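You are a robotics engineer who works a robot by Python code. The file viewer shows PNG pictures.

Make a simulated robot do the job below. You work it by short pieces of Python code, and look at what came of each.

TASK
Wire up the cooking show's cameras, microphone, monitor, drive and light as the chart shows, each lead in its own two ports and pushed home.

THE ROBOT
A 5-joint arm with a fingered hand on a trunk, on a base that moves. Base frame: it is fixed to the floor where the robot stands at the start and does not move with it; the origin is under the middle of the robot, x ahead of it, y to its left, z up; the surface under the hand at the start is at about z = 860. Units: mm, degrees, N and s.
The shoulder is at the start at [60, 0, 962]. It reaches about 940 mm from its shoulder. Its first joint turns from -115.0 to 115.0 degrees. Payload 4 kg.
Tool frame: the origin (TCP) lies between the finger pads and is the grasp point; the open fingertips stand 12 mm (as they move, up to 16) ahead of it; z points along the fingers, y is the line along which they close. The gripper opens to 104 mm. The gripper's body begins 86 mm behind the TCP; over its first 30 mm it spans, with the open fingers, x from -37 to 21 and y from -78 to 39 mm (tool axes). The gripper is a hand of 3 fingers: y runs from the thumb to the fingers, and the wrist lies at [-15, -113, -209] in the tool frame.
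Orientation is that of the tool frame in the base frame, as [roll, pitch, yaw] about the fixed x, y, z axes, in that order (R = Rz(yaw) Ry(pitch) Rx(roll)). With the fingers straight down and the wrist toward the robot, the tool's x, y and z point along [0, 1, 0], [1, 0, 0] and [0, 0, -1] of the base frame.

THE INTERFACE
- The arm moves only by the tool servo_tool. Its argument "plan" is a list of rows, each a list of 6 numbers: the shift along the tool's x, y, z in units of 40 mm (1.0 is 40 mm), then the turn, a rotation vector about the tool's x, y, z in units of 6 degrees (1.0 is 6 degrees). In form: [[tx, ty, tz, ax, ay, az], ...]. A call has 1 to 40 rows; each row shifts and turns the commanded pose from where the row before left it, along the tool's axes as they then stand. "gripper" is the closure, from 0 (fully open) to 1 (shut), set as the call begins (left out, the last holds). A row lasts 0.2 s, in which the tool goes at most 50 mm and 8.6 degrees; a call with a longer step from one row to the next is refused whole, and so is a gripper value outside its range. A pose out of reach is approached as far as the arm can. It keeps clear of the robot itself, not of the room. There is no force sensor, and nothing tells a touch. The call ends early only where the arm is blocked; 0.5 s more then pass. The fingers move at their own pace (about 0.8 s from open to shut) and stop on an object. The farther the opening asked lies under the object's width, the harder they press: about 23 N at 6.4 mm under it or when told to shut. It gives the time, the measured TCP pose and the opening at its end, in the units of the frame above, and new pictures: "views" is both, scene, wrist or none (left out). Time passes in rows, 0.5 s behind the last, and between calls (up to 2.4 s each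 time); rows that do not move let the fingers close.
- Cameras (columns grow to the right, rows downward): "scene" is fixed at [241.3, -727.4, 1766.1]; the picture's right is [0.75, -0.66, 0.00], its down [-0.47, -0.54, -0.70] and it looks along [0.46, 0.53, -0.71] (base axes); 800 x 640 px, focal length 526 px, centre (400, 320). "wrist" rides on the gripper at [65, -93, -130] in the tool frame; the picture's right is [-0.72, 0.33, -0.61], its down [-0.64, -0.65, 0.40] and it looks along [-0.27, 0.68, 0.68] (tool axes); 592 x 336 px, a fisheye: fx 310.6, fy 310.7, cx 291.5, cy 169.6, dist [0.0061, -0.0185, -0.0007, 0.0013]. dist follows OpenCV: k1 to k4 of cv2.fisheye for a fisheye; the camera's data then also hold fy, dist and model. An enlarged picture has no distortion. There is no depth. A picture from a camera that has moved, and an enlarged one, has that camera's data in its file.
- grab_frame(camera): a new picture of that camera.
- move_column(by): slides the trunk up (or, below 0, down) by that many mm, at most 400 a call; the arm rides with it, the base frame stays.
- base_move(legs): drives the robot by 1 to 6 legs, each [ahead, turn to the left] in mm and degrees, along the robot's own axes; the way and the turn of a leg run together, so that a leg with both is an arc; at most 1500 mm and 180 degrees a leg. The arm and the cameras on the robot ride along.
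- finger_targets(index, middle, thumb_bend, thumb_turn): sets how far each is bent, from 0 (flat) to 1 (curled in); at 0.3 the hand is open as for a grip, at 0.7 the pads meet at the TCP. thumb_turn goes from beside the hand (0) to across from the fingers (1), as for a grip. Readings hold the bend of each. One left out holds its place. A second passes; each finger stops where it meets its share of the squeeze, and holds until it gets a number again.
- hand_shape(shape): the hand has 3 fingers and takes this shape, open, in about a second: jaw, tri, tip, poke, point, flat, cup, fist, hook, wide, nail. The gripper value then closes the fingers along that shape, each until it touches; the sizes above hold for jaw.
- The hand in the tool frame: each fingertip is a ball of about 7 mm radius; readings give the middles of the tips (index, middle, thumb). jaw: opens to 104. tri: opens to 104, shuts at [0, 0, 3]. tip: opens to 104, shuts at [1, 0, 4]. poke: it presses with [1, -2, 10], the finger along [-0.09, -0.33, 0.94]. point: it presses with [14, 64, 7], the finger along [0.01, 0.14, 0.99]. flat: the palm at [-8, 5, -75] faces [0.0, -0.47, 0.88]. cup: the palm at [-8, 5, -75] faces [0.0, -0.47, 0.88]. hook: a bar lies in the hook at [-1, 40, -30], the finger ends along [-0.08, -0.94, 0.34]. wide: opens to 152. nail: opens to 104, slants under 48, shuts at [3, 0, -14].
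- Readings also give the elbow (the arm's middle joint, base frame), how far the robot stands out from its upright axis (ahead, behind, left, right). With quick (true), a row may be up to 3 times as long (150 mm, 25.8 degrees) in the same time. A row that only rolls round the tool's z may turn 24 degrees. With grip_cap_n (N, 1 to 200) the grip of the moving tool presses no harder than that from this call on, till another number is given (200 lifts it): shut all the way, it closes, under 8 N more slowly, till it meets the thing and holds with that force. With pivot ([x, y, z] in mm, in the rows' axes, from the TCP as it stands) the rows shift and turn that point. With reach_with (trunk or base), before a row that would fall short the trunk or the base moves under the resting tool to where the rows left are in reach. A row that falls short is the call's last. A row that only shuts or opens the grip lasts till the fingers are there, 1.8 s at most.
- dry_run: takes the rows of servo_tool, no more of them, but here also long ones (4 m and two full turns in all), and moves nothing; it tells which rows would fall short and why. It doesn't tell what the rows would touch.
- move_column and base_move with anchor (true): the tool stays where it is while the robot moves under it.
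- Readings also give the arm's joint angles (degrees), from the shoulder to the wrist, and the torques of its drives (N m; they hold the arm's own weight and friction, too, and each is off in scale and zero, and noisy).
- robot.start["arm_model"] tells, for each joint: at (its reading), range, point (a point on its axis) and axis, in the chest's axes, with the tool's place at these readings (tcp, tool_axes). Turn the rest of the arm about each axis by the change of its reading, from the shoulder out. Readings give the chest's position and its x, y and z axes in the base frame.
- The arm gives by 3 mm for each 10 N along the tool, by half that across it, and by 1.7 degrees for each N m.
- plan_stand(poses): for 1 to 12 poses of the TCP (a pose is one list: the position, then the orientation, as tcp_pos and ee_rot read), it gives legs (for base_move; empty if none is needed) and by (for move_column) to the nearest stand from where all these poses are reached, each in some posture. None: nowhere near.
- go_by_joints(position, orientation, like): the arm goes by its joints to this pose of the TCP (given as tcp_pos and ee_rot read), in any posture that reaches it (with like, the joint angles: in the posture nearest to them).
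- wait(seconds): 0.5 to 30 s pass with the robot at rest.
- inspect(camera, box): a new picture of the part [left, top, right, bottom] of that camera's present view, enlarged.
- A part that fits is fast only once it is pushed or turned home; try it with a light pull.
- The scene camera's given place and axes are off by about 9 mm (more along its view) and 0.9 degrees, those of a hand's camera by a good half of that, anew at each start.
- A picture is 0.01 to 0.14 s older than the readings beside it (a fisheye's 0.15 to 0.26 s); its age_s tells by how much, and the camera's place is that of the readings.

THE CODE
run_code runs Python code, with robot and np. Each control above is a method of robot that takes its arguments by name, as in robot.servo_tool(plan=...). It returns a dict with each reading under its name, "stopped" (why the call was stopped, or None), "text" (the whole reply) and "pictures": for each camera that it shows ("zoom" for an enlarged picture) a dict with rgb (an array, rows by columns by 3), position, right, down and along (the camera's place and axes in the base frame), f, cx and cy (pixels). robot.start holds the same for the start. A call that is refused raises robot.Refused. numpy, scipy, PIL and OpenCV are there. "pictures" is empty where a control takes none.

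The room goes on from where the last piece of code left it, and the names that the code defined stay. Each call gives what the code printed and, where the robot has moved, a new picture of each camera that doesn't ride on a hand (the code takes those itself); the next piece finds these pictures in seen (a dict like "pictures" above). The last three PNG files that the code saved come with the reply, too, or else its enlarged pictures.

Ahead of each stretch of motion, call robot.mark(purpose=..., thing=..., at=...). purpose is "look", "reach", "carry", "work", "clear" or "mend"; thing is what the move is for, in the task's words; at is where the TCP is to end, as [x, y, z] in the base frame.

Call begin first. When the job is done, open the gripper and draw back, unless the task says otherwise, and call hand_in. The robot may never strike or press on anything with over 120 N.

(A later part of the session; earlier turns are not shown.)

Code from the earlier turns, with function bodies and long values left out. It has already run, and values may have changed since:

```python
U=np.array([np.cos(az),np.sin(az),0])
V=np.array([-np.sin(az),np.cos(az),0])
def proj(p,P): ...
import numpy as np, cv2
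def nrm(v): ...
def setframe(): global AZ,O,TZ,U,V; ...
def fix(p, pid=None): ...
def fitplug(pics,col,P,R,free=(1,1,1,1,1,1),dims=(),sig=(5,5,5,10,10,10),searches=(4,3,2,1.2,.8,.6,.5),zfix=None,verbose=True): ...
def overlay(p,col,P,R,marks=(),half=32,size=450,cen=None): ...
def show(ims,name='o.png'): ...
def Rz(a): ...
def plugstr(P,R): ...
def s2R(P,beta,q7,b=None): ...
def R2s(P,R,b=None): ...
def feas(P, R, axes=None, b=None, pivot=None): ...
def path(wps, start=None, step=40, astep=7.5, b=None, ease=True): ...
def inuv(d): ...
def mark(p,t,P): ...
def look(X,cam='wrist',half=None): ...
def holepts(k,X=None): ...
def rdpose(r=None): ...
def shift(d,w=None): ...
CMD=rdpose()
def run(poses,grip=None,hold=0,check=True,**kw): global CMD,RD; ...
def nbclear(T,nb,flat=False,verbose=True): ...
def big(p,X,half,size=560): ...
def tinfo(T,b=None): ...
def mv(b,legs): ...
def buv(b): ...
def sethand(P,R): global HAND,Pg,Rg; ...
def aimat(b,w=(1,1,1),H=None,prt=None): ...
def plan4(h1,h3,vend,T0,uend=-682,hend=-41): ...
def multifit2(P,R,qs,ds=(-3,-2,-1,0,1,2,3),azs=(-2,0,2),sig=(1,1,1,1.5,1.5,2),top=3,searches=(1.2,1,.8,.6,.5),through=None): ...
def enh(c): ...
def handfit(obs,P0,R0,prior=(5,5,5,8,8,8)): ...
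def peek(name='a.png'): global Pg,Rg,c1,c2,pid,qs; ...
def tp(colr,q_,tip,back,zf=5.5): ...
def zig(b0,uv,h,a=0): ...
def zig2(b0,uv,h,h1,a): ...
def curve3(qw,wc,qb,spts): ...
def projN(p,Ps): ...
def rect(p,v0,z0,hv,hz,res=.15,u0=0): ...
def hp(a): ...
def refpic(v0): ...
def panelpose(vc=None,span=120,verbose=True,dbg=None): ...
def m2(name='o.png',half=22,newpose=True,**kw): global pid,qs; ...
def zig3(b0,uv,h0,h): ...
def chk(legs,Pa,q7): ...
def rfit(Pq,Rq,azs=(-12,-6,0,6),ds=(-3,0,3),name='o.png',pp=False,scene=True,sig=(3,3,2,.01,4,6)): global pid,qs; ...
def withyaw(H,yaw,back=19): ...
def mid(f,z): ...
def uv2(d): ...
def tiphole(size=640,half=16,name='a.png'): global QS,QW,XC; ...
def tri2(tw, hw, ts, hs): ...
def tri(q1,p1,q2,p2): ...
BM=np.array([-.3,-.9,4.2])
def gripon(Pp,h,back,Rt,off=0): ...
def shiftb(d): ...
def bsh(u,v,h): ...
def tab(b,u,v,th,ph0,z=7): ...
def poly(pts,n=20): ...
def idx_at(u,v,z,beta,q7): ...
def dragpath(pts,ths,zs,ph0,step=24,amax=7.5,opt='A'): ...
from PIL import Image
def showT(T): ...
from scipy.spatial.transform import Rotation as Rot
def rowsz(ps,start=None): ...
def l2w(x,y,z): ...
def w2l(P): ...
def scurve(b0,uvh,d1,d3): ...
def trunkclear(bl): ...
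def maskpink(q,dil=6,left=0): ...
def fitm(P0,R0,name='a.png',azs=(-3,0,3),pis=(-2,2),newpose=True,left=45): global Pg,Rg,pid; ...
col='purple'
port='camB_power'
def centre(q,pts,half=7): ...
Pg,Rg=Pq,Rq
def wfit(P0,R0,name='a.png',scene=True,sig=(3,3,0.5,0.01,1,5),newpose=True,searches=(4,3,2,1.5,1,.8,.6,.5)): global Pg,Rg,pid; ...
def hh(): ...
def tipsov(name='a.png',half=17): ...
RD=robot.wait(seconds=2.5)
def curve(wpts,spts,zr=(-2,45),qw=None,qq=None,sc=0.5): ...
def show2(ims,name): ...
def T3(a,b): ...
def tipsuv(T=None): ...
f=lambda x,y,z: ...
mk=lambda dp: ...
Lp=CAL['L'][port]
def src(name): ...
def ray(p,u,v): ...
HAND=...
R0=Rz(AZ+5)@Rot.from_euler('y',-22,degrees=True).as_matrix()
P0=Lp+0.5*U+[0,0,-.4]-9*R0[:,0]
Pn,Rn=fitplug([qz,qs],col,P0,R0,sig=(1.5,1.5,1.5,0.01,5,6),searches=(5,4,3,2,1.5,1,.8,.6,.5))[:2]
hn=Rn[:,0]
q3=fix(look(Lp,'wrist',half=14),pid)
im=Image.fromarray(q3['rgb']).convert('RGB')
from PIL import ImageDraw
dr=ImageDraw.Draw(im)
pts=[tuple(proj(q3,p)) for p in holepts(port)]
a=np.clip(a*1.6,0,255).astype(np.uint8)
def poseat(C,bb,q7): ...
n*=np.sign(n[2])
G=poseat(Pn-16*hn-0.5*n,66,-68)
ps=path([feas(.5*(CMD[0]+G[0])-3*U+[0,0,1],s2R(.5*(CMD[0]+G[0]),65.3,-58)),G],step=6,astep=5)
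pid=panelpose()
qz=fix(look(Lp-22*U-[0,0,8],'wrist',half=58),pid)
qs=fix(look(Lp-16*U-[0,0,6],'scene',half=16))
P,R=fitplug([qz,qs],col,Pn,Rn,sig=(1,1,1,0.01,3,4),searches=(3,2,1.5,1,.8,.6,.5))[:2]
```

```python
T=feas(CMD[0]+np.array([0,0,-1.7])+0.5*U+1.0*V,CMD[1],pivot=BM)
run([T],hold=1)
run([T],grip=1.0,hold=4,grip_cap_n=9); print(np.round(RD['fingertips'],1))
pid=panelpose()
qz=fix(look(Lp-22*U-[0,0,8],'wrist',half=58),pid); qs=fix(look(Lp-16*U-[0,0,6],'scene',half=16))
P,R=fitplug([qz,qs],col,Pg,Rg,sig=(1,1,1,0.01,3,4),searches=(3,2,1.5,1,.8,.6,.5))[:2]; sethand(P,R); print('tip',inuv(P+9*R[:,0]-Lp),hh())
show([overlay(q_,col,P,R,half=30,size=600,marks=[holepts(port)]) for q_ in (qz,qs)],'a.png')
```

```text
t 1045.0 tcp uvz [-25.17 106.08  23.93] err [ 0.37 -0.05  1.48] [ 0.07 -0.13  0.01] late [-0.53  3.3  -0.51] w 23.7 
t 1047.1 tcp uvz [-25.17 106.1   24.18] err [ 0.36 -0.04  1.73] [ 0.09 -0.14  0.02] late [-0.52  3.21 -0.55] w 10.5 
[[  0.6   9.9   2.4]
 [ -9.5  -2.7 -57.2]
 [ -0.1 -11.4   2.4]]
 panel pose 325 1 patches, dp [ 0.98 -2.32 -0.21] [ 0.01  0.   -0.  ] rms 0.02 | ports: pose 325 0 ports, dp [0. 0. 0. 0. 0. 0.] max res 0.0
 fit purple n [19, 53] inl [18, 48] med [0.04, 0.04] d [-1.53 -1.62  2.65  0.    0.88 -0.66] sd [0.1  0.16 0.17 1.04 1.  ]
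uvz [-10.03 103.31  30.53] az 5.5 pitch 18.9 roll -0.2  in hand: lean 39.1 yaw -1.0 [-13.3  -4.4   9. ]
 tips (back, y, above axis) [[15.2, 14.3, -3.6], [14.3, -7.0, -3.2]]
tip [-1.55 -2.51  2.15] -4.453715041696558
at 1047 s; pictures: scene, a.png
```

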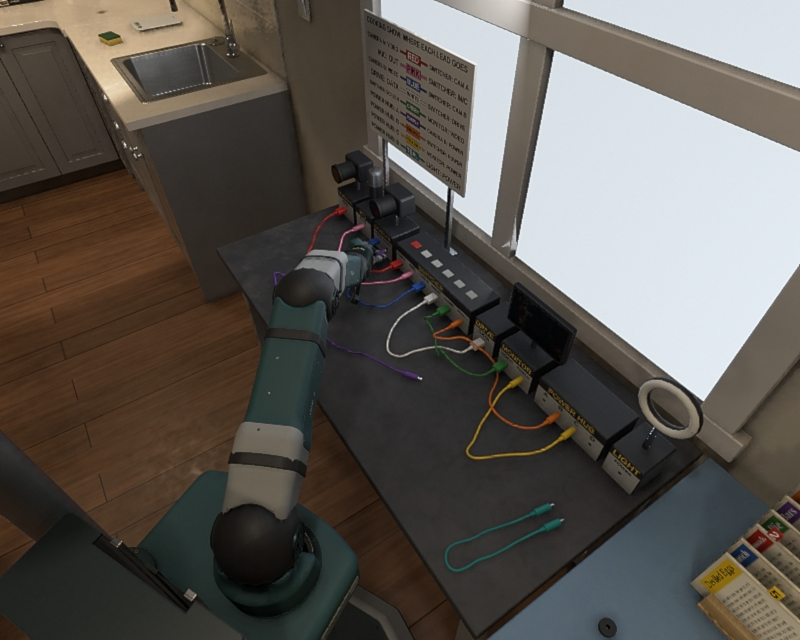

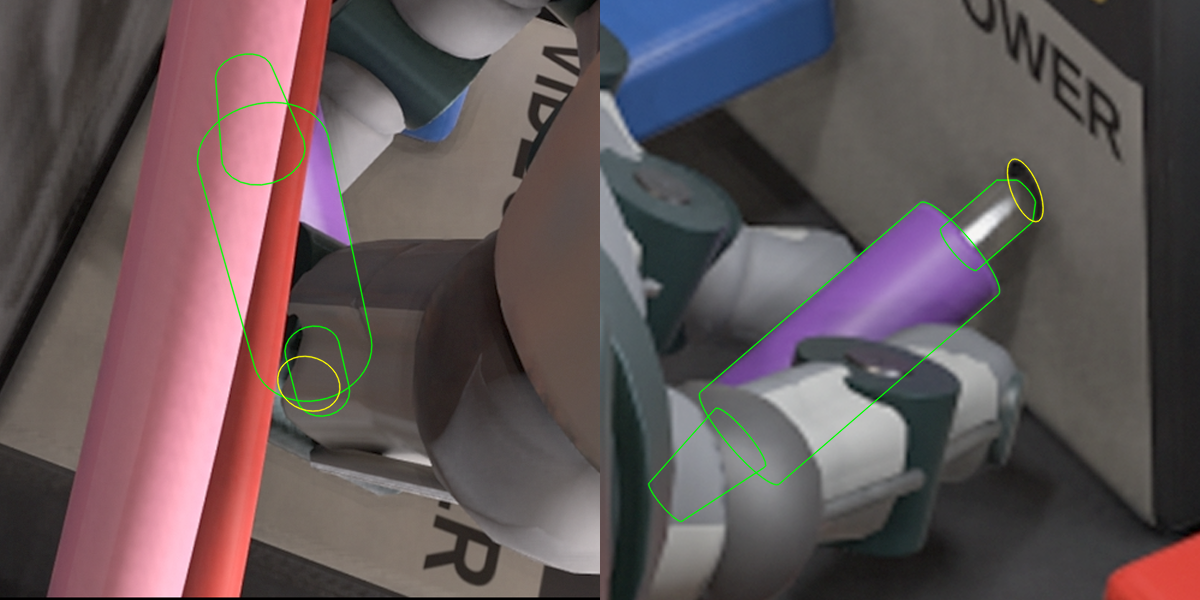

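```python
Pt,Rt=rdpose()
tipW=Lp+0.3*U+[0,0,0.1]
tipH=Rt.T@(tipW-Pt); hH=HAND[1][:,0]; print(tipH,hH)
def withaxis(az,pt,dtip=np.zeros(3),base=None):
    base=base or CMD
    want=(Rz(AZ+az)@Rot.from_euler('y',-pt,degrees=True).as_matrix())[:,0]; cur=base[1]@hH
    ax=np.cross(cur,want); R=Rot.from_rotvec(ax/np.linalg.norm(ax)*np.arcsin(np.linalg.norm(ax))).as_matrix()@base[1]
    C=base[0]+base[1]@tipH+dtip
    return feas(C-R@tipH,R,axes=[want,.05*V,[0,0,.05]],pivot=tipH)
ps=[withaxis(5.5-(5.5-0.5)*t,19-(19-5)*t) for t in (.15,.4,.65,.88,1)]
showT(ps[-1]); print(rowsz(ps))
run(ps,hold=3); print(np.round(RD['fingertips'],1))
HAND=(tipH-9*hH,HAND[1])
e=m2(); print(hh())
```

```text
[-19.58  -2.4   17.65] [-0.78 -0.02  0.63]
tcp [-26. 108.  29.] D 648 ok True q [-22.  64.  56.   5. -58.] beta 56 cam [-160.   10.   76.] z [ 0.7   0.03 -0.72] y [-0.03  1.    0.01] x [-0.72 -0.01 -0.7 ]
(array([2. , 3.7, 3.8, 3.5, 1.9]), array([0.9, 1.7, 1.7, 1.6, 0.8]))
t 1048.8 tcp uvz [-26.27 108.14  28.6 ] err [ 0.18 -0.26 -0.04] [ 0.06  0.   -0.09] late [-0.27  2.32 -0.73] w 10.4 
[[  1.1  10.1   3.5]
 [ -8.6  -2.3 -59. ]
 [  0.4 -11.1   1.9]]
 panel pose 326 2 patches, dp [-1.02 -2.73  1.31] [-0.05  0.01  0.02] rms 0.11 | ports: pose 326 0 ports, dp [0. 0. 0. 0. 0. 0.] max res 0.0
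   n [51, 37] inl [51, 32] med [0.02, 0.12] uvz [ -8.95 107.68  30.07] az 1.1 pitch 5.8 roll -1.6
   n [51, 37] inl [51, 32] med [0.02, 0.13] uvz [ -9.06 107.75  30.03] az 1.5 pitch 5.6 roll -1.4
uvz [ -8.95 107.68  30.07] az 1.1 pitch 5.8 roll -1.6  in hand: lean 38.4 yaw -0.3 [-13.3   1.8  12.7]
 tips (back, y, above axis) [[17.0, 8.3, -1.7], [17.4, -12.9, -0.0]]
TIP [ 0.01  1.2  -0.32] [-0.36, -19.3, 1.24, -5.26, 0.07, -0.66, -0.12]
-1.3721415327638795
at 1049 s; pictures: scene, o.png
```

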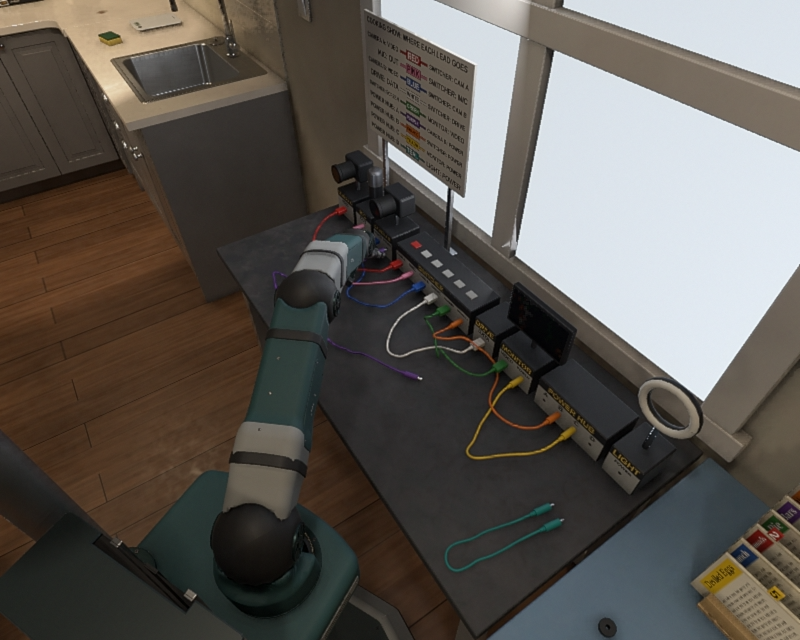

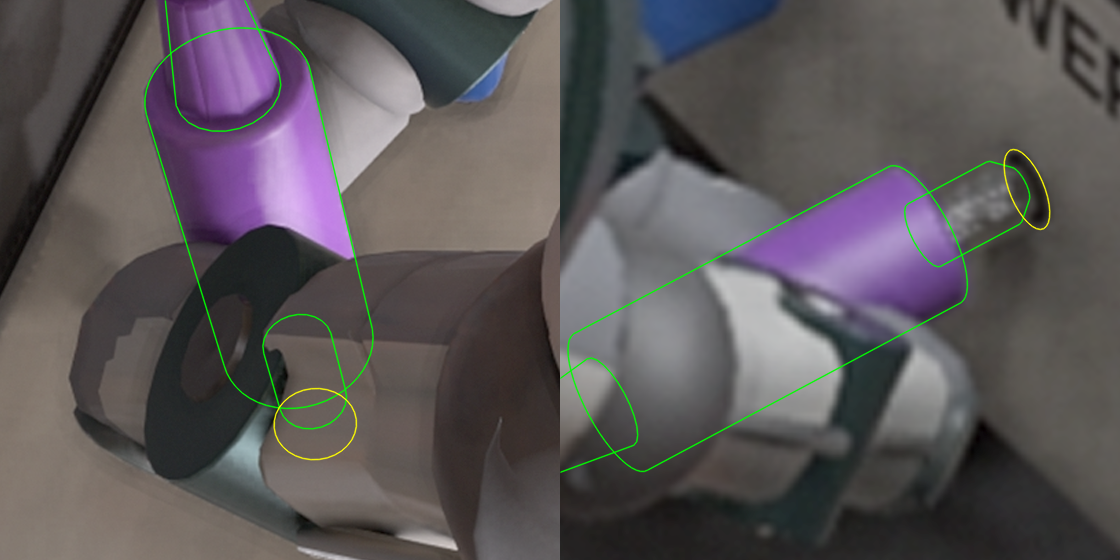

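```python
hH=HAND[1][:,0]; tipH=HAND[0]+9*hH
cur=inuv(CMD[1]@hH*100); print(cur)
ps=[withaxis(0.6,pt,uv2(np.array(d))) for pt,d in ((4.3,[0.6,-.3,.15]),(3.2,[2.2,-.4,.3]),(2.6,[4.2,-.4,.4]))]
for p in ps: print(tinfo(p))
mark('work','purple lead, plug into camera B power',CMD[0]+9*U)
run(ps,hold=3); print(np.round(RD['fingertips'],1))
e=m2(); print(hh())
```

```text
[99.47  1.99 10.09]
tcp [-26. 108.  30.] D 653 ok True q [-22.  64.  54.   8. -57.] beta 54 cam [-160.   12.   82.]
tcp [-24. 108.  30.] D 658 ok True q [-22.  65.  51.  11. -57.] beta 52 cam [-157.   13.   87.]
tcp [-22. 108.  31.] D 662 ok True q [-22.  66.  49.  13. -57.] beta 52 cam [-155.   14.   90.]
t 1050.1 tcp uvz [-24.63 107.49  30.76] err [-2.34 -0.85  0.11] [-0.15  0.06 -0.02] late [-0.94  0.22 -0.88] w 9.2 
[[  1.9  10.2   4. ]
 [ -8.6  -2.3 -59. ]
 [  0.4 -11.1   1.9]]
 panel pose 327 1 patches, dp [ 0.48 -0.66  1.46] [-0. -0. -0.] rms 0.01 | ports: pose 327 0 ports, dp [0. 0. 0. 0. 0. 0.] max res 0.0
   n [51, 32] inl [51, 23] med [0.04, 0.12] uvz [ -5.5  110.11  28.54] az -1.2 pitch 1.6 roll -4.2
   n [52, 32] inl [52, 22] med [0.04, 0.15] uvz [ -5.53 110.34  28.41] az -0.6 pitch 1.3 roll -4.2
uvz [ -5.5  110.11  28.54] az -1.2 pitch 1.6 roll -4.2  in hand: lean 39.4 yaw -2.0 [-13.1   2.4  14.2]
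 tips (back, y, above axis) [[18.3, 7.8, -1.6], [17.7, -13.5, 0.9]]
TIP [ 3.51  3.28 -2.5 ] [1.92, -20.12, 1.2, -5.95, 0.07, -0.95, -0.18]
-0.41408663147581454
at 1050 s; pictures: scene, o.png
```

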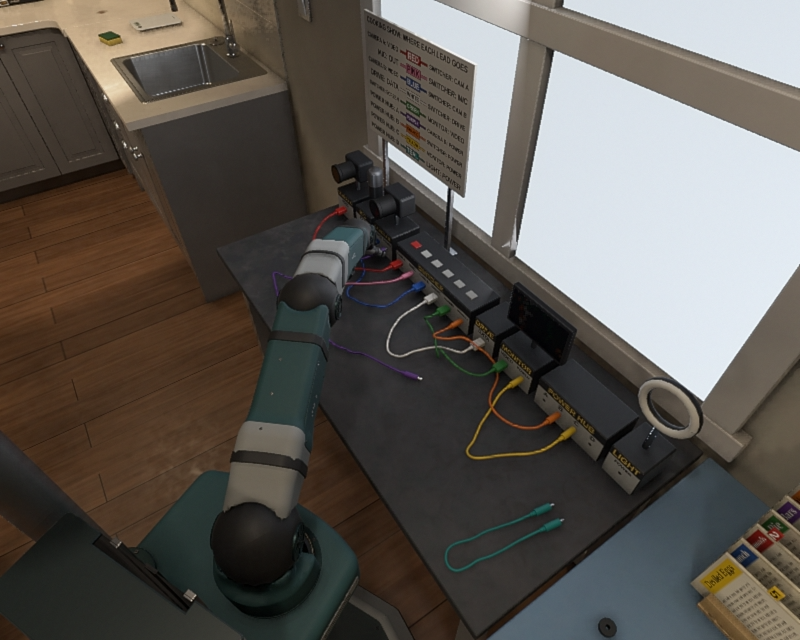

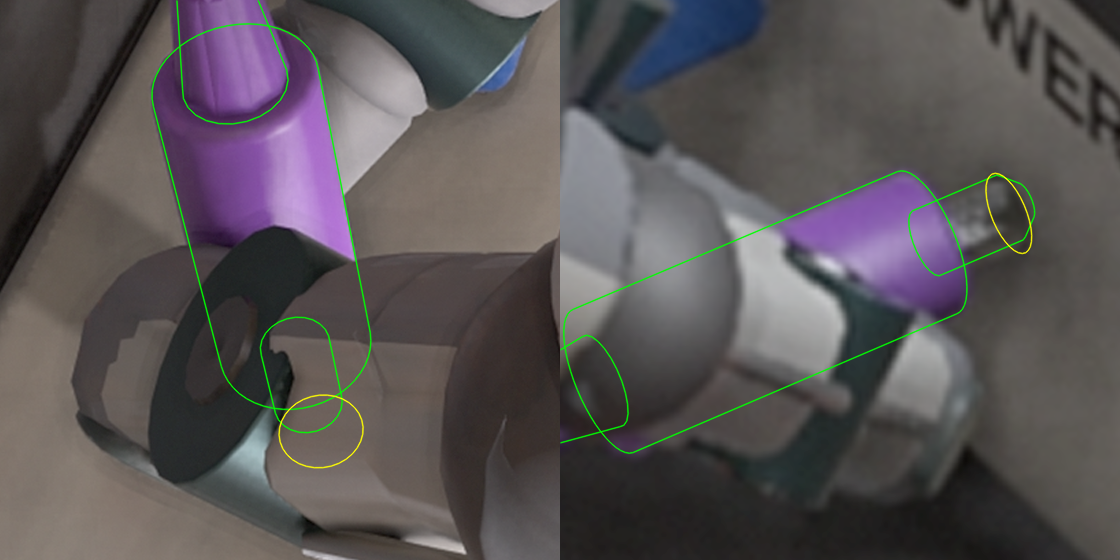

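```python
print(src('panelpose')); print(src('rdpose')); print(src('truepose'))
w=robot.grab_frame(camera='wrist')['pictures']['wrist']
Image.fromarray(np.clip(w['rgb']*1.4,0,255).astype(np.uint8)).resize((1184,672),Image.LANCZOS).save('b.png')
```

```text
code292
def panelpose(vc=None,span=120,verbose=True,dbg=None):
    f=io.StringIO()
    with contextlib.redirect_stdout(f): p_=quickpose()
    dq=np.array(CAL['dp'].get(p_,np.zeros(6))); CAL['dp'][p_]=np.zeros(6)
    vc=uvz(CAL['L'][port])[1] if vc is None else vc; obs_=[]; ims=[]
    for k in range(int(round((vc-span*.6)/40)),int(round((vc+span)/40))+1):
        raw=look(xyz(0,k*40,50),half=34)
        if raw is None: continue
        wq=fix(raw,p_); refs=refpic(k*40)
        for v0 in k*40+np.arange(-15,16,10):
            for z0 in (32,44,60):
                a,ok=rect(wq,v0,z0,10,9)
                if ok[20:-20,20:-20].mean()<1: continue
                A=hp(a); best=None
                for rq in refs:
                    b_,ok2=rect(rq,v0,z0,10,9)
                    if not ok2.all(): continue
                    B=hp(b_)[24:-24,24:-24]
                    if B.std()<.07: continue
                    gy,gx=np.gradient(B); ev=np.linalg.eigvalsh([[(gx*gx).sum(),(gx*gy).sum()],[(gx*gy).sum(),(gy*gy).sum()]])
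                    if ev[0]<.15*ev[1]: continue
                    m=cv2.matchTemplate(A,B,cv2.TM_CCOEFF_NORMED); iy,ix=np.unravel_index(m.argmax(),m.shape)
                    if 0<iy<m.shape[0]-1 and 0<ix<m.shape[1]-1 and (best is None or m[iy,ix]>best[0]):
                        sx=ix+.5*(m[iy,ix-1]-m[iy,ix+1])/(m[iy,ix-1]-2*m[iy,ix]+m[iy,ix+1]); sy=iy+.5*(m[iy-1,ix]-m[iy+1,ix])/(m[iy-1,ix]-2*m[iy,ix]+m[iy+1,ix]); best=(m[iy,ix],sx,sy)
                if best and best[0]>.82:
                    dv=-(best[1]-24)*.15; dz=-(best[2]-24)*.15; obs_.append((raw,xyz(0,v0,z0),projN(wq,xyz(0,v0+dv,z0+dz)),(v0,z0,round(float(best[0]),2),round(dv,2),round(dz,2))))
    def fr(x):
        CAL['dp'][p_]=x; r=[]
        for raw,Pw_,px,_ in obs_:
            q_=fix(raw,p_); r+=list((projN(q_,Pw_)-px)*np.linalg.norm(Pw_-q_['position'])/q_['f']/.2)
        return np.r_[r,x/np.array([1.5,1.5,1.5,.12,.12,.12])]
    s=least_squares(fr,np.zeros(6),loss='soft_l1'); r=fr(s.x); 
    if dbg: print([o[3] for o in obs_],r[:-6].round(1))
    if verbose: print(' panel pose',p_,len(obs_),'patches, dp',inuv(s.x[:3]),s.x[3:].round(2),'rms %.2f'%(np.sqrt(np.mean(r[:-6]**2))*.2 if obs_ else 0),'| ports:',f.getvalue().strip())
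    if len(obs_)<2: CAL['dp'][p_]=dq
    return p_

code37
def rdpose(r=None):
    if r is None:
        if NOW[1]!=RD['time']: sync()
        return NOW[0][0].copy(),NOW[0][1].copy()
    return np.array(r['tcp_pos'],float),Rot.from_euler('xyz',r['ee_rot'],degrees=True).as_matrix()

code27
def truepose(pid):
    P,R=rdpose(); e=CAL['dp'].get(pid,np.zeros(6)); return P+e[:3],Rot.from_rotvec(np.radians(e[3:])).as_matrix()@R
at 1050 s; pictures: b.png
```

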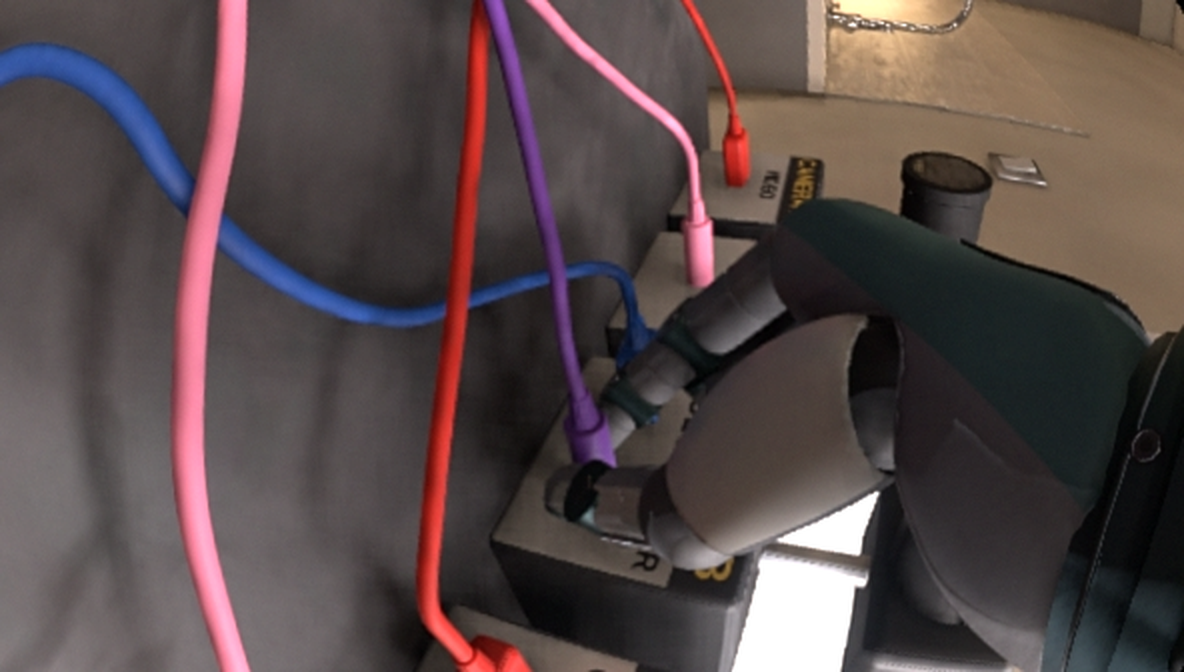

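```python
exec(src('panelpose').split('\n',1)[1].replace('len(obs_)<2','len(obs_)<1'),globals())
pid=panelpose(dbg=True,span=200)
HAND=(np.array([-13.3,1.5,12.7]),HAND[1])
e=m2(newpose=False,half=16); print(hh())
```

```text
[(np.int64(85), 60, 0.87, np.float64(1.47), np.float64(-2.11)), (np.int64(285), 32, 0.86, np.float64(2.46), np.float64(-3.49)), (np.int64(305), 60, 0.88, np.float64(1.68), np.float64(-1.76)), (np.int64(315), 44, 0.93, np.float64(1.7), np.float64(-1.65)), (np.int64(315), 60, 0.9, np.float64(1.57), np.float64(-1.69)), (np.int64(325), 44, 0.94, np.float64(1.77), np.float64(-1.63)), (np.int64(335), 44, 0.93, np.float64(1.79), np.float64(-1.66)), (np.int64(335), 60, 0.9, np.float64(1.53), np.float64(-1.58))] [ 0.   0.1  8.1  2.3  0.3 -0.1 -0.4 -0.2  0.1 -0.4 -0.4  0.  -0.2  0.1 -0.4 -0.5]
 panel pose 328 8 patches, dp [ 0.47 -1.29  1.96] [-0.09 -0.02  0.05] rms 0.42 | ports: pose 328 0 ports, dp [0. 0. 0. 0. 0. 0.] max res 0.0
   n [52, 32] inl [52, 25] med [0.05, 0.19] uvz [ -7.   107.51  31.14] az -0.3 pitch 0.8 roll -4.3
   n [51, 32] inl [51, 25] med [0.05, 0.14] uvz [ -7.03 107.24  31.28] az -0.8 pitch 1.0 roll -4.3
uvz [ -7.   107.51  31.14] az -0.3 pitch 0.8 roll -4.3  in hand: lean 40.2 yaw -1.1 [-12.    1.1  12.4]
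 tips (back, y, above axis) [[16.2, 9.1, -2.5], [16.0, -12.2, 0.1]]
TIP [ 2.01  0.82 -0.04] [1.92, -20.12, 1.2, -5.95, 0.07, -0.95, -0.18]
-1.2867621485658043
at 1050 s; pictures: o.png
```

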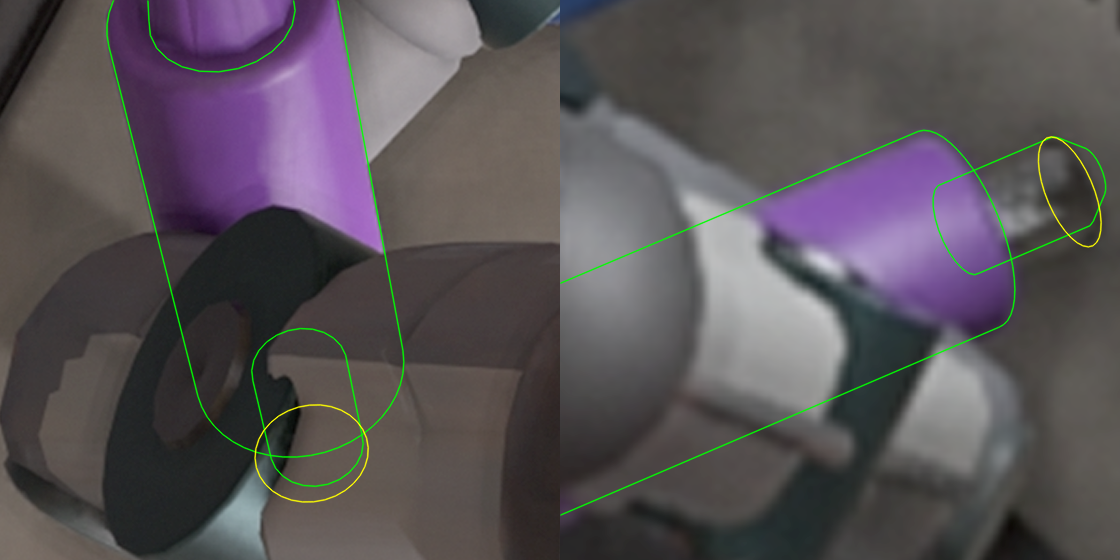

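```python
ps=[shift(uv2(np.array([k,-.12*k,0.0]))) for k in (1.5,3,4.5,6)]
print(tinfo(ps[-1]))
run(ps,hold=3,grip_cap_n=13); print(np.round(RD['fingertips'],1))
pid=panelpose(span=220); e=m2(newpose=False,half=18); print(hh())
```

```text
tcp [-16. 108.  31.] D 668 ok True q [-21.  67.  46.  15. -57.] beta 51 cam [-149.   14.   91.]
t 1051.6 tcp uvz [-19.93 108.49  30.44] err [-3.64  0.85 -0.22] [ 0.31  0.21 -0.09] late [-0.42  0.79 -1.49] w 8.7 
[[  1.6   9.9   2.7]
 [ -8.6  -2.3 -59. ]
 [  1.7 -10.3   2.8]]
 panel pose 329 9 patches, dp [ 0.84 -1.2   1.76] [-0.2  -0.01  0.06] rms 0.36 | ports: pose 329 0 ports, dp [0. 0. 0. 0. 0. 0.] max res 0.0
   n [49, 34] inl [44, 15] med [0.12, 0.31] uvz [ -5.05 106.1   31.88] az -0.9 pitch 2.6 roll -4.6
   n [49, 34] inl [45, 10] med [0.11, 0.42] uvz [ -4.92 106.6   31.63] az -0.0 pitch 2.2 roll -4.6
uvz [ -5.05 106.1   31.88] az -0.9 pitch 2.6 roll -4.6  in hand: lean 38.2 yaw -1.8 [-10.4  -1.4   9.4]
 tips (back, y, above axis) [[13.9, 11.3, -2.1], [13.3, -8.9, -2.2]]
TIP [ 3.94 -0.69  1.  ] [7.56, -20.93, 1.39, -6.91, 0.08, -1.39, -0.36]
-2.090761473771537
at 1052 s; pictures: scene, o.png
```

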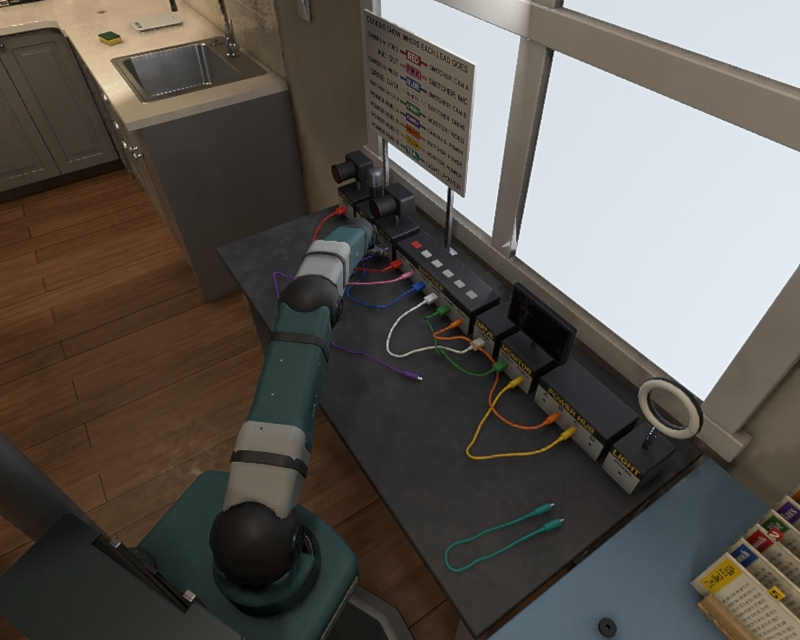

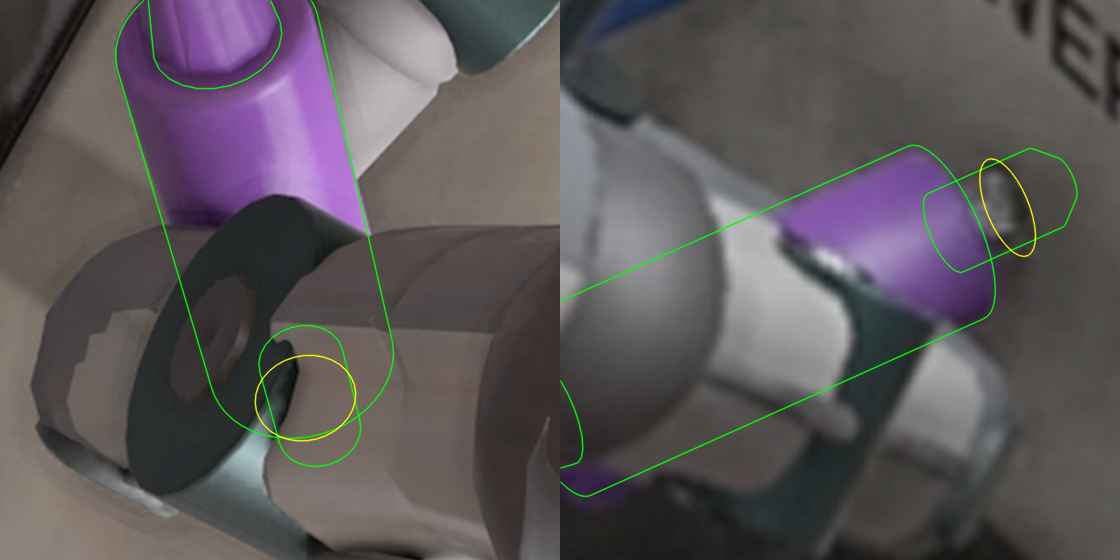

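```python
run([CMD],hold=1,grip_cap_n=22); print(np.round(RD['fingertips'],1),RD['joint torques'])
ps=[shift(uv2(np.array([k,-.17*k,0.0]))) for k in (2,4,6,7.5)]
print(tinfo(ps[-1]))
run(ps,hold=3); print(np.round(RD['fingertips'],1))
pid=panelpose(span=220); e=m2(newpose=False,half=18); print(hh())
```

```text
t 1052.2 tcp uvz [-19.58 108.3   30.34] err [-3.29  0.66 -0.32] [ 0.31  0.22 -0.11] late [-0.38  0.66 -1.49] w 8.2 
[[  0.5   9.    3.3]
 [ -8.6  -2.3 -59. ]
 [  1.8 -10.1   1.6]] [7.27, -21.18, 1.35, -6.84, 0.07, -1.48, -0.31]
tcp [ -9. 106.  31.] D 674 ok True q [-21.  69.  43.  18. -58.] beta 50 cam [-141.   14.   92.]
t 1053.9 tcp uvz [-10.74 105.89  23.1 ] err [-1.95 -0.48 -7.55] [-0.37  0.1   0.22] late [-0.79  1.92 -1.74] w 5.6 
[[  2.3   1.1   1.1]
 [ -8.6  -2.3 -59. ]
 [  1.4  -2.2  -0.2]]
 panel pose 330 4 patches, dp [ 1.29 -0.59  1.57] [ 0.    0.   -0.01] rms 0.06 | ports: pose 330 0 ports, dp [0. 0. 0. 0. 0. 0.] max res 0.0
   n [0, 2] inl [0, 1] med [None, 0.38] uvz [  2.94 105.73  23.83] az -0.6 pitch 2.8 roll -5.9
   n [0, 2] inl [0, 1] med [None, 0.42] uvz [  1.03 103.79  24.22] az -2.6 pitch 2.8 roll -5.9
uvz [  2.94 105.73  23.83] az -0.6 pitch 2.8 roll -5.9  in hand: lean 38.1 yaw -1.8 [-8.8  0.3  8.7]
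 tips (back, y, above axis) [[13.5, 0.8, -0.9], [13.5, -2.5, 0.7]]
TIP [11.94 -1.01 -7.03] [4.89, -28.54, 1.43, -10.09, 0.06, -2.41, -0.39]
-1.6973054199801167
at 1054 s; pictures: scene, o.png
```

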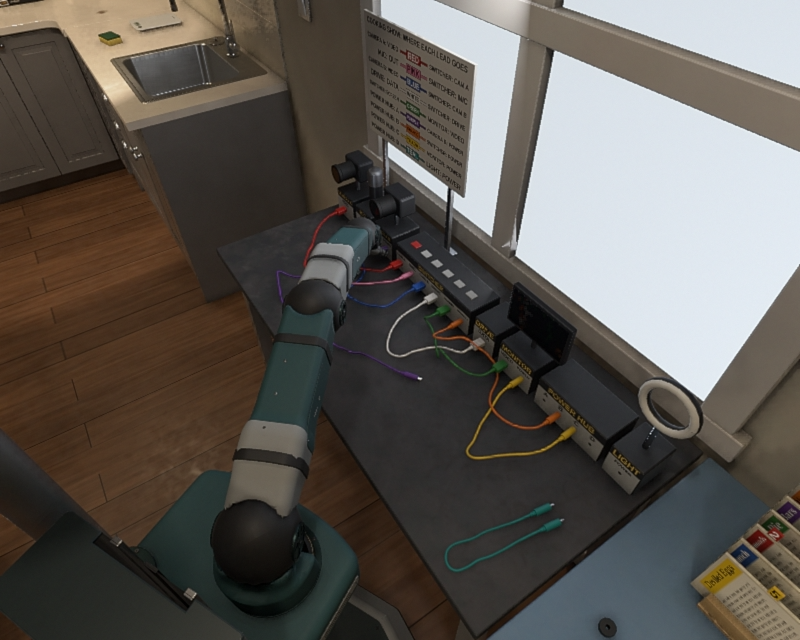

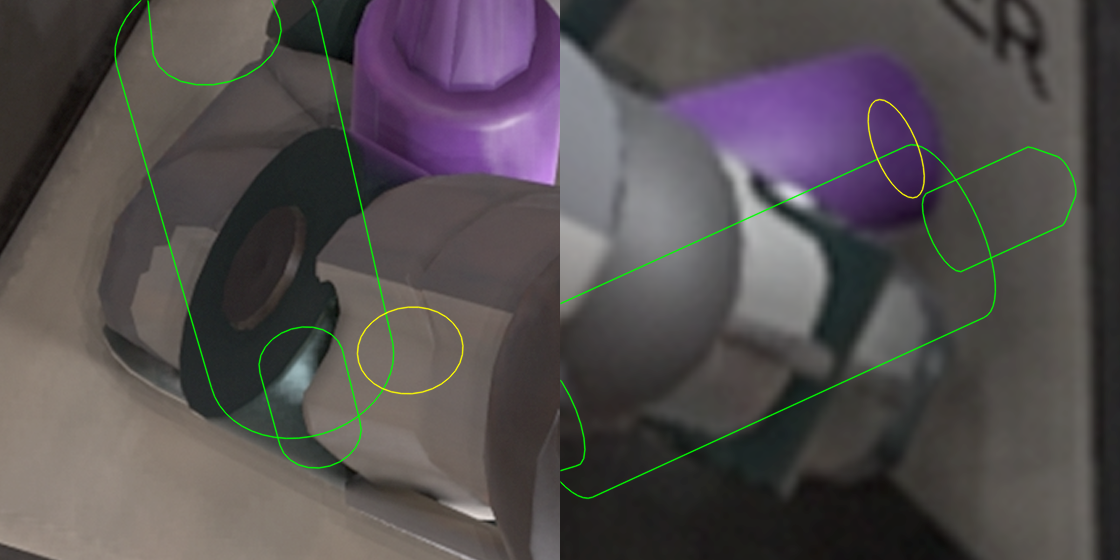

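```python
run([shift(uv2(np.array([-3,0,-3.]))),shift(uv2(np.array([-8,0,-1.])))],grip=.76,hold=2); print(np.round(RD['fingertips'],1),RD['joint torques'])
pid=panelpose(span=220)
qz=fix(look(Lp-16*U,'wrist',half=50),pid); qs=fix(look(Lp-12*U,'scene',half=12))
R0=Rz(AZ); P,R=fitplug([qz,qs],col,Lp-0.5*U,R0,sig=(3,1,1,0.01,6,6),searches=(5,4,3,2,1.5,1,.8,.6,.5))[:2]; sethand(P,R)
show([overlay(q_,col,P,R,half=26,size=600,marks=[holepts(port)]) for q_ in (qz,qs)],'a.png')
```

```text
t 1055.9 tcp uvz [-17.08 106.14  30.75] err [-0.29 -0.22  1.11] [ 0.1   0.02 -0.01] late [ 0.49 -0.13 -0.59] w 25.3 
[[ -0.2  19.7   4.1]
 [ -8.9  -4.5 -48.2]
 [  0.  -22.    2. ]] [-1.17, -19.53, 1.23, -5.24, 0.05, -0.61, -0.09]
 panel pose 331 10 patches, dp [0.43 0.28 1.75] [-0.25 -0.    0.05] rms 0.30 | ports: pose 331 0 ports, dp [0. 0. 0. 0. 0. 0.] max res 0.0
 fit purple n [82, 5] inl [80, 3] med [0.02, 0.3] d [2.21 2.55 1.87 0.   4.88 4.86] sd [0.44 0.32 0.18 0.32 0.56]
uvz [  1.59 110.47  31.89] az 4.9 pitch -4.9 roll 0.2  in hand: lean 45.7 yaw 4.2 [-13.5   3.8  12.3]
 tips (back, y, above axis) [[14.0, 15.9, -3.8], [18.7, -25.8, -2.5]]
at 1056 s; pictures: scene, a.png
```

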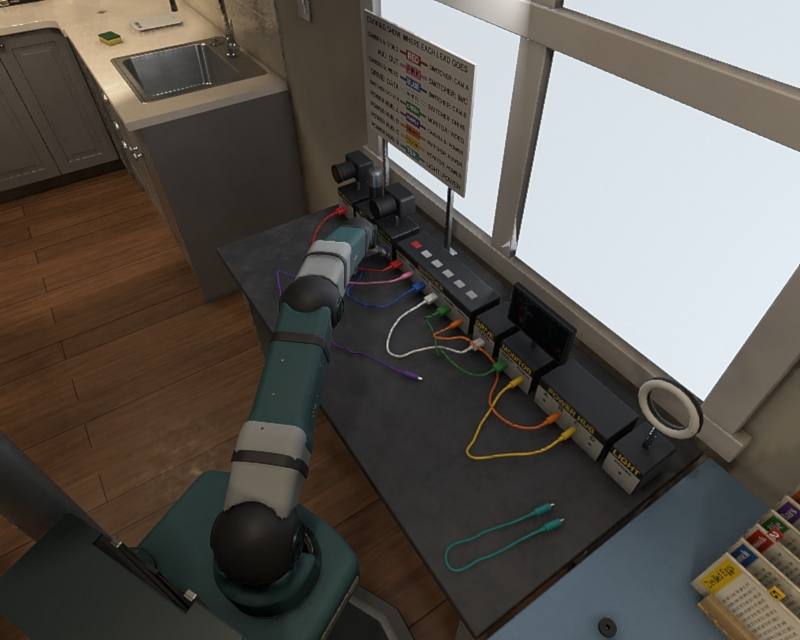

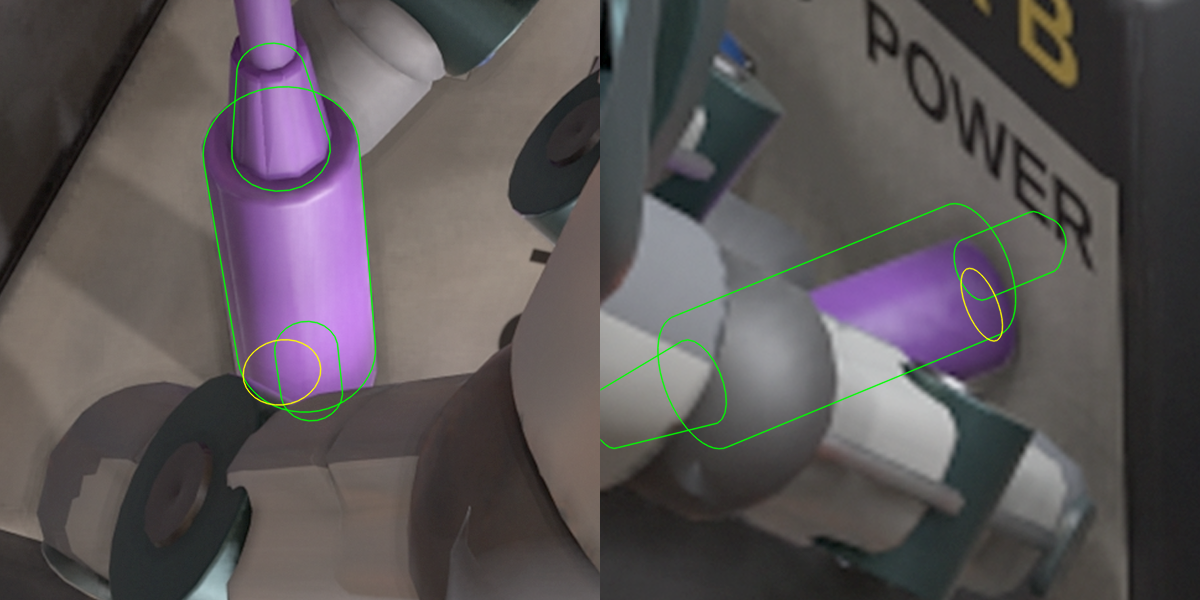

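```python
print(src('seated')); print(src('seatfit'))
pid=panelpose(span=220,dbg=True)
qz=fix(look(Lp-16*U,'wrist',half=50),pid); qs=fix(look(Lp-10*U,'scene',half=10))
Ps,Rs=fitplug([qs],col,Lp-0.5*U,Rz(AZ),sig=(3,.2,.2,0.01,3,3),searches=(3,2,1.5,1,.8,.6,.5))[:2]; print(plugstr(Ps,Rs))
show([overlay(q_,col,Lp,Rz(AZ),half=22,size=640,marks=[holepts(port)]) for q_ in (qz,qs)],'a.png')
```

```text
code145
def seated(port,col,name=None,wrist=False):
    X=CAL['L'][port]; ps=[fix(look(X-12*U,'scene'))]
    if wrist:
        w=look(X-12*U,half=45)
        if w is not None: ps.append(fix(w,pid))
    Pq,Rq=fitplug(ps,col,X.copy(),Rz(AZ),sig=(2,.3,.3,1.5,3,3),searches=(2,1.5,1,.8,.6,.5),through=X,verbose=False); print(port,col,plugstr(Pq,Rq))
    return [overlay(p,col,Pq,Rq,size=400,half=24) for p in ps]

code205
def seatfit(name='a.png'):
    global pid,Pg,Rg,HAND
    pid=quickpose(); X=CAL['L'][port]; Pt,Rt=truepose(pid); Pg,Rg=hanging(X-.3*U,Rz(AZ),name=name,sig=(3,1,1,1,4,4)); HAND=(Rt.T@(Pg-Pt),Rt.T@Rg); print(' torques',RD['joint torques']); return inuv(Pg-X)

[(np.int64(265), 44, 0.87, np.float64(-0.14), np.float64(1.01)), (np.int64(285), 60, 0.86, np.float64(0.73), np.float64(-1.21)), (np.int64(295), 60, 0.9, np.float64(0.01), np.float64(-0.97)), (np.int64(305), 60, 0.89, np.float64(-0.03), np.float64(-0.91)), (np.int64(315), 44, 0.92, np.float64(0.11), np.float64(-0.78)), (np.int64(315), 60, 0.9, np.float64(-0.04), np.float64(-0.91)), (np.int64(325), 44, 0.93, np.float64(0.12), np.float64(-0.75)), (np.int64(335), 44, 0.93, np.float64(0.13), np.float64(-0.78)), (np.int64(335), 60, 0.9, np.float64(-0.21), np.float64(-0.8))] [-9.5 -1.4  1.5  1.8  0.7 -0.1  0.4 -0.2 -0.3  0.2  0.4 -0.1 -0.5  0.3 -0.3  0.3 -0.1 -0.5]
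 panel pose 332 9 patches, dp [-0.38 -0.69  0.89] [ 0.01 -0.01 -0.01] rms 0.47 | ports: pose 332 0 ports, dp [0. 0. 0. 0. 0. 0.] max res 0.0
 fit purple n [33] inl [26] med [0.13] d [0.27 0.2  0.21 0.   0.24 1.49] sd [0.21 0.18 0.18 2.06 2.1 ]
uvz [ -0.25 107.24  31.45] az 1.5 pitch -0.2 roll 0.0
at 1056 s; pictures: a.png
```

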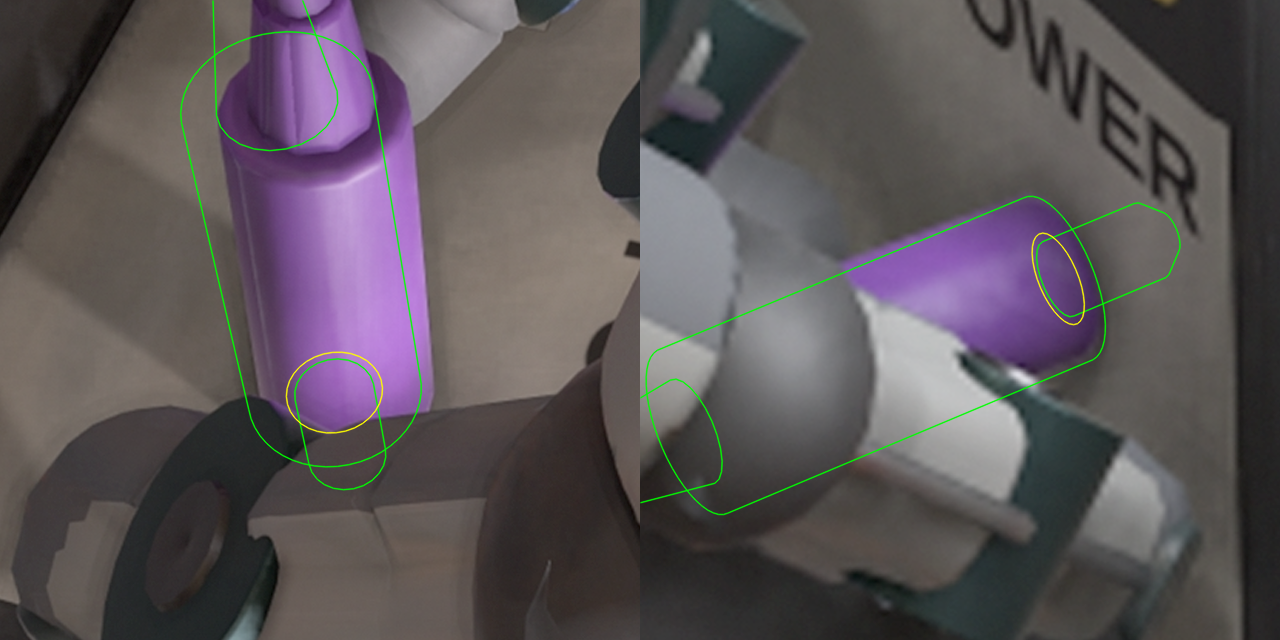

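```python
R0=Rz(AZ+3.5)@Rot.from_euler('y',3.5,degrees=True).as_matrix()
P,R=fitplug([qz,qs],col,Lp+0.4*V+[0,0,.6],R0,sig=(1,1,1,0.01,3,3),searches=(2,1.5,1,.8,.6,.5))[:2]; sethand(P,R)
show([overlay(q_,col,P,R,half=22,size=560,marks=[holepts(port)]) for q_ in (qz,qs)],'a.png'); print(tinfo(CMD),R2s(*CMD)[:2])
```

```text
fit purple n [68, 32] inl [52, 32] med [0.09, 0.07] d [-1.35 -0.61  0.68  0.    0.16 -2.8 ] sd [0.16 0.14 0.08 0.33 0.53]
uvz [ -1.25 105.63  32.62] az 0.7 pitch -3.7 roll -0.2  in hand: lean 44.6 yaw 0.1 [-12.9  -0.1   9.9]
 tips (back, y, above axis) [[13.1, 19.8, -4.8], [14.7, -21.9, -3.4]]
tcp [-17. 106.  30.] D 666 ok True q [-21.  67.  47.  15. -57.] beta 51 cam [-149.   13.   90.] (np.float64(51.085517978507184), np.float64(-57.30584750172534))
at 1056 s; pictures: a.png
```

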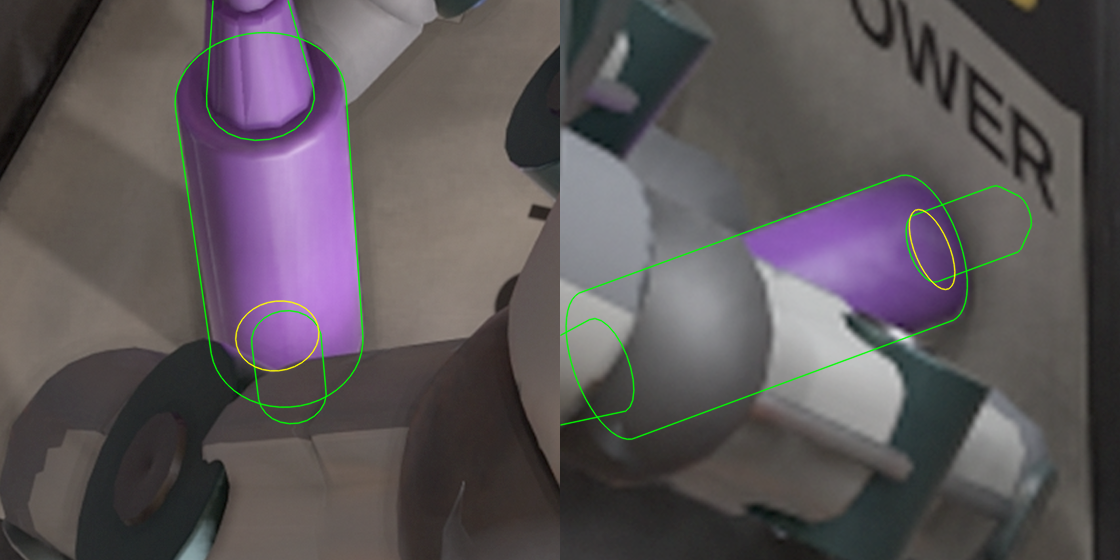

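```python
T=feas(CMD[0]+uv2(np.array([-3,0,4.6])),CMD[1],pivot=BM)
run([T],grip=.79,hold=3)
pid=panelpose(span=220)
qz=fix(look(Lp-16*U,'wrist',half=50),pid); qs=fix(look(Lp-10*U,'scene',half=10))
P,R=fitplug([qz,qs],col,Pg,Rg,sig=(1,1,1,0.01,2,2),searches=(2,1.5,1,.8,.6,.5))[:2]; sethand(P,R); print(RD['joint torques'])
show([overlay(q_,col,P,R,half=22,size=560,marks=[holepts(port)]) for q_ in (qz,qs)],'a.png')
```

```text
t 1057.2 tcp uvz [-21.79 107.41  34.99] err [-2.    1.06  0.74] [ 0.13 -0.01  0.07] late [-3.04 -0.6  -1.55] w 23.9 
 panel pose 333 2 patches, dp [-0.   -2.52  1.91] [-0.04 -0.    0.08] rms 0.05 | ports: pose 333 0 ports, dp [0. 0. 0. 0. 0. 0.] max res 0.0
 fit purple n [74, 28] inl [72, 27] med [0.04, 0.06] d [ 0.4   0.7  -0.98  0.   -1.28 -0.07] sd [0.16 0.16 0.1  0.32 0.5 ]
uvz [ -0.91 106.32  31.94] az 0.6 pitch -2.4 roll -0.2  in hand: lean 43.3 yaw -0.3 [-12.6   1.2  17.4]
 tips (back, y, above axis) [[19.0, 17.1, 1.3], [19.1, -20.1, 2.1]]
[-0.27, -19.16, 1.27, -5.3, 0.07, -0.59, -0.09]
at 1057 s; pictures: scene, a.png
```

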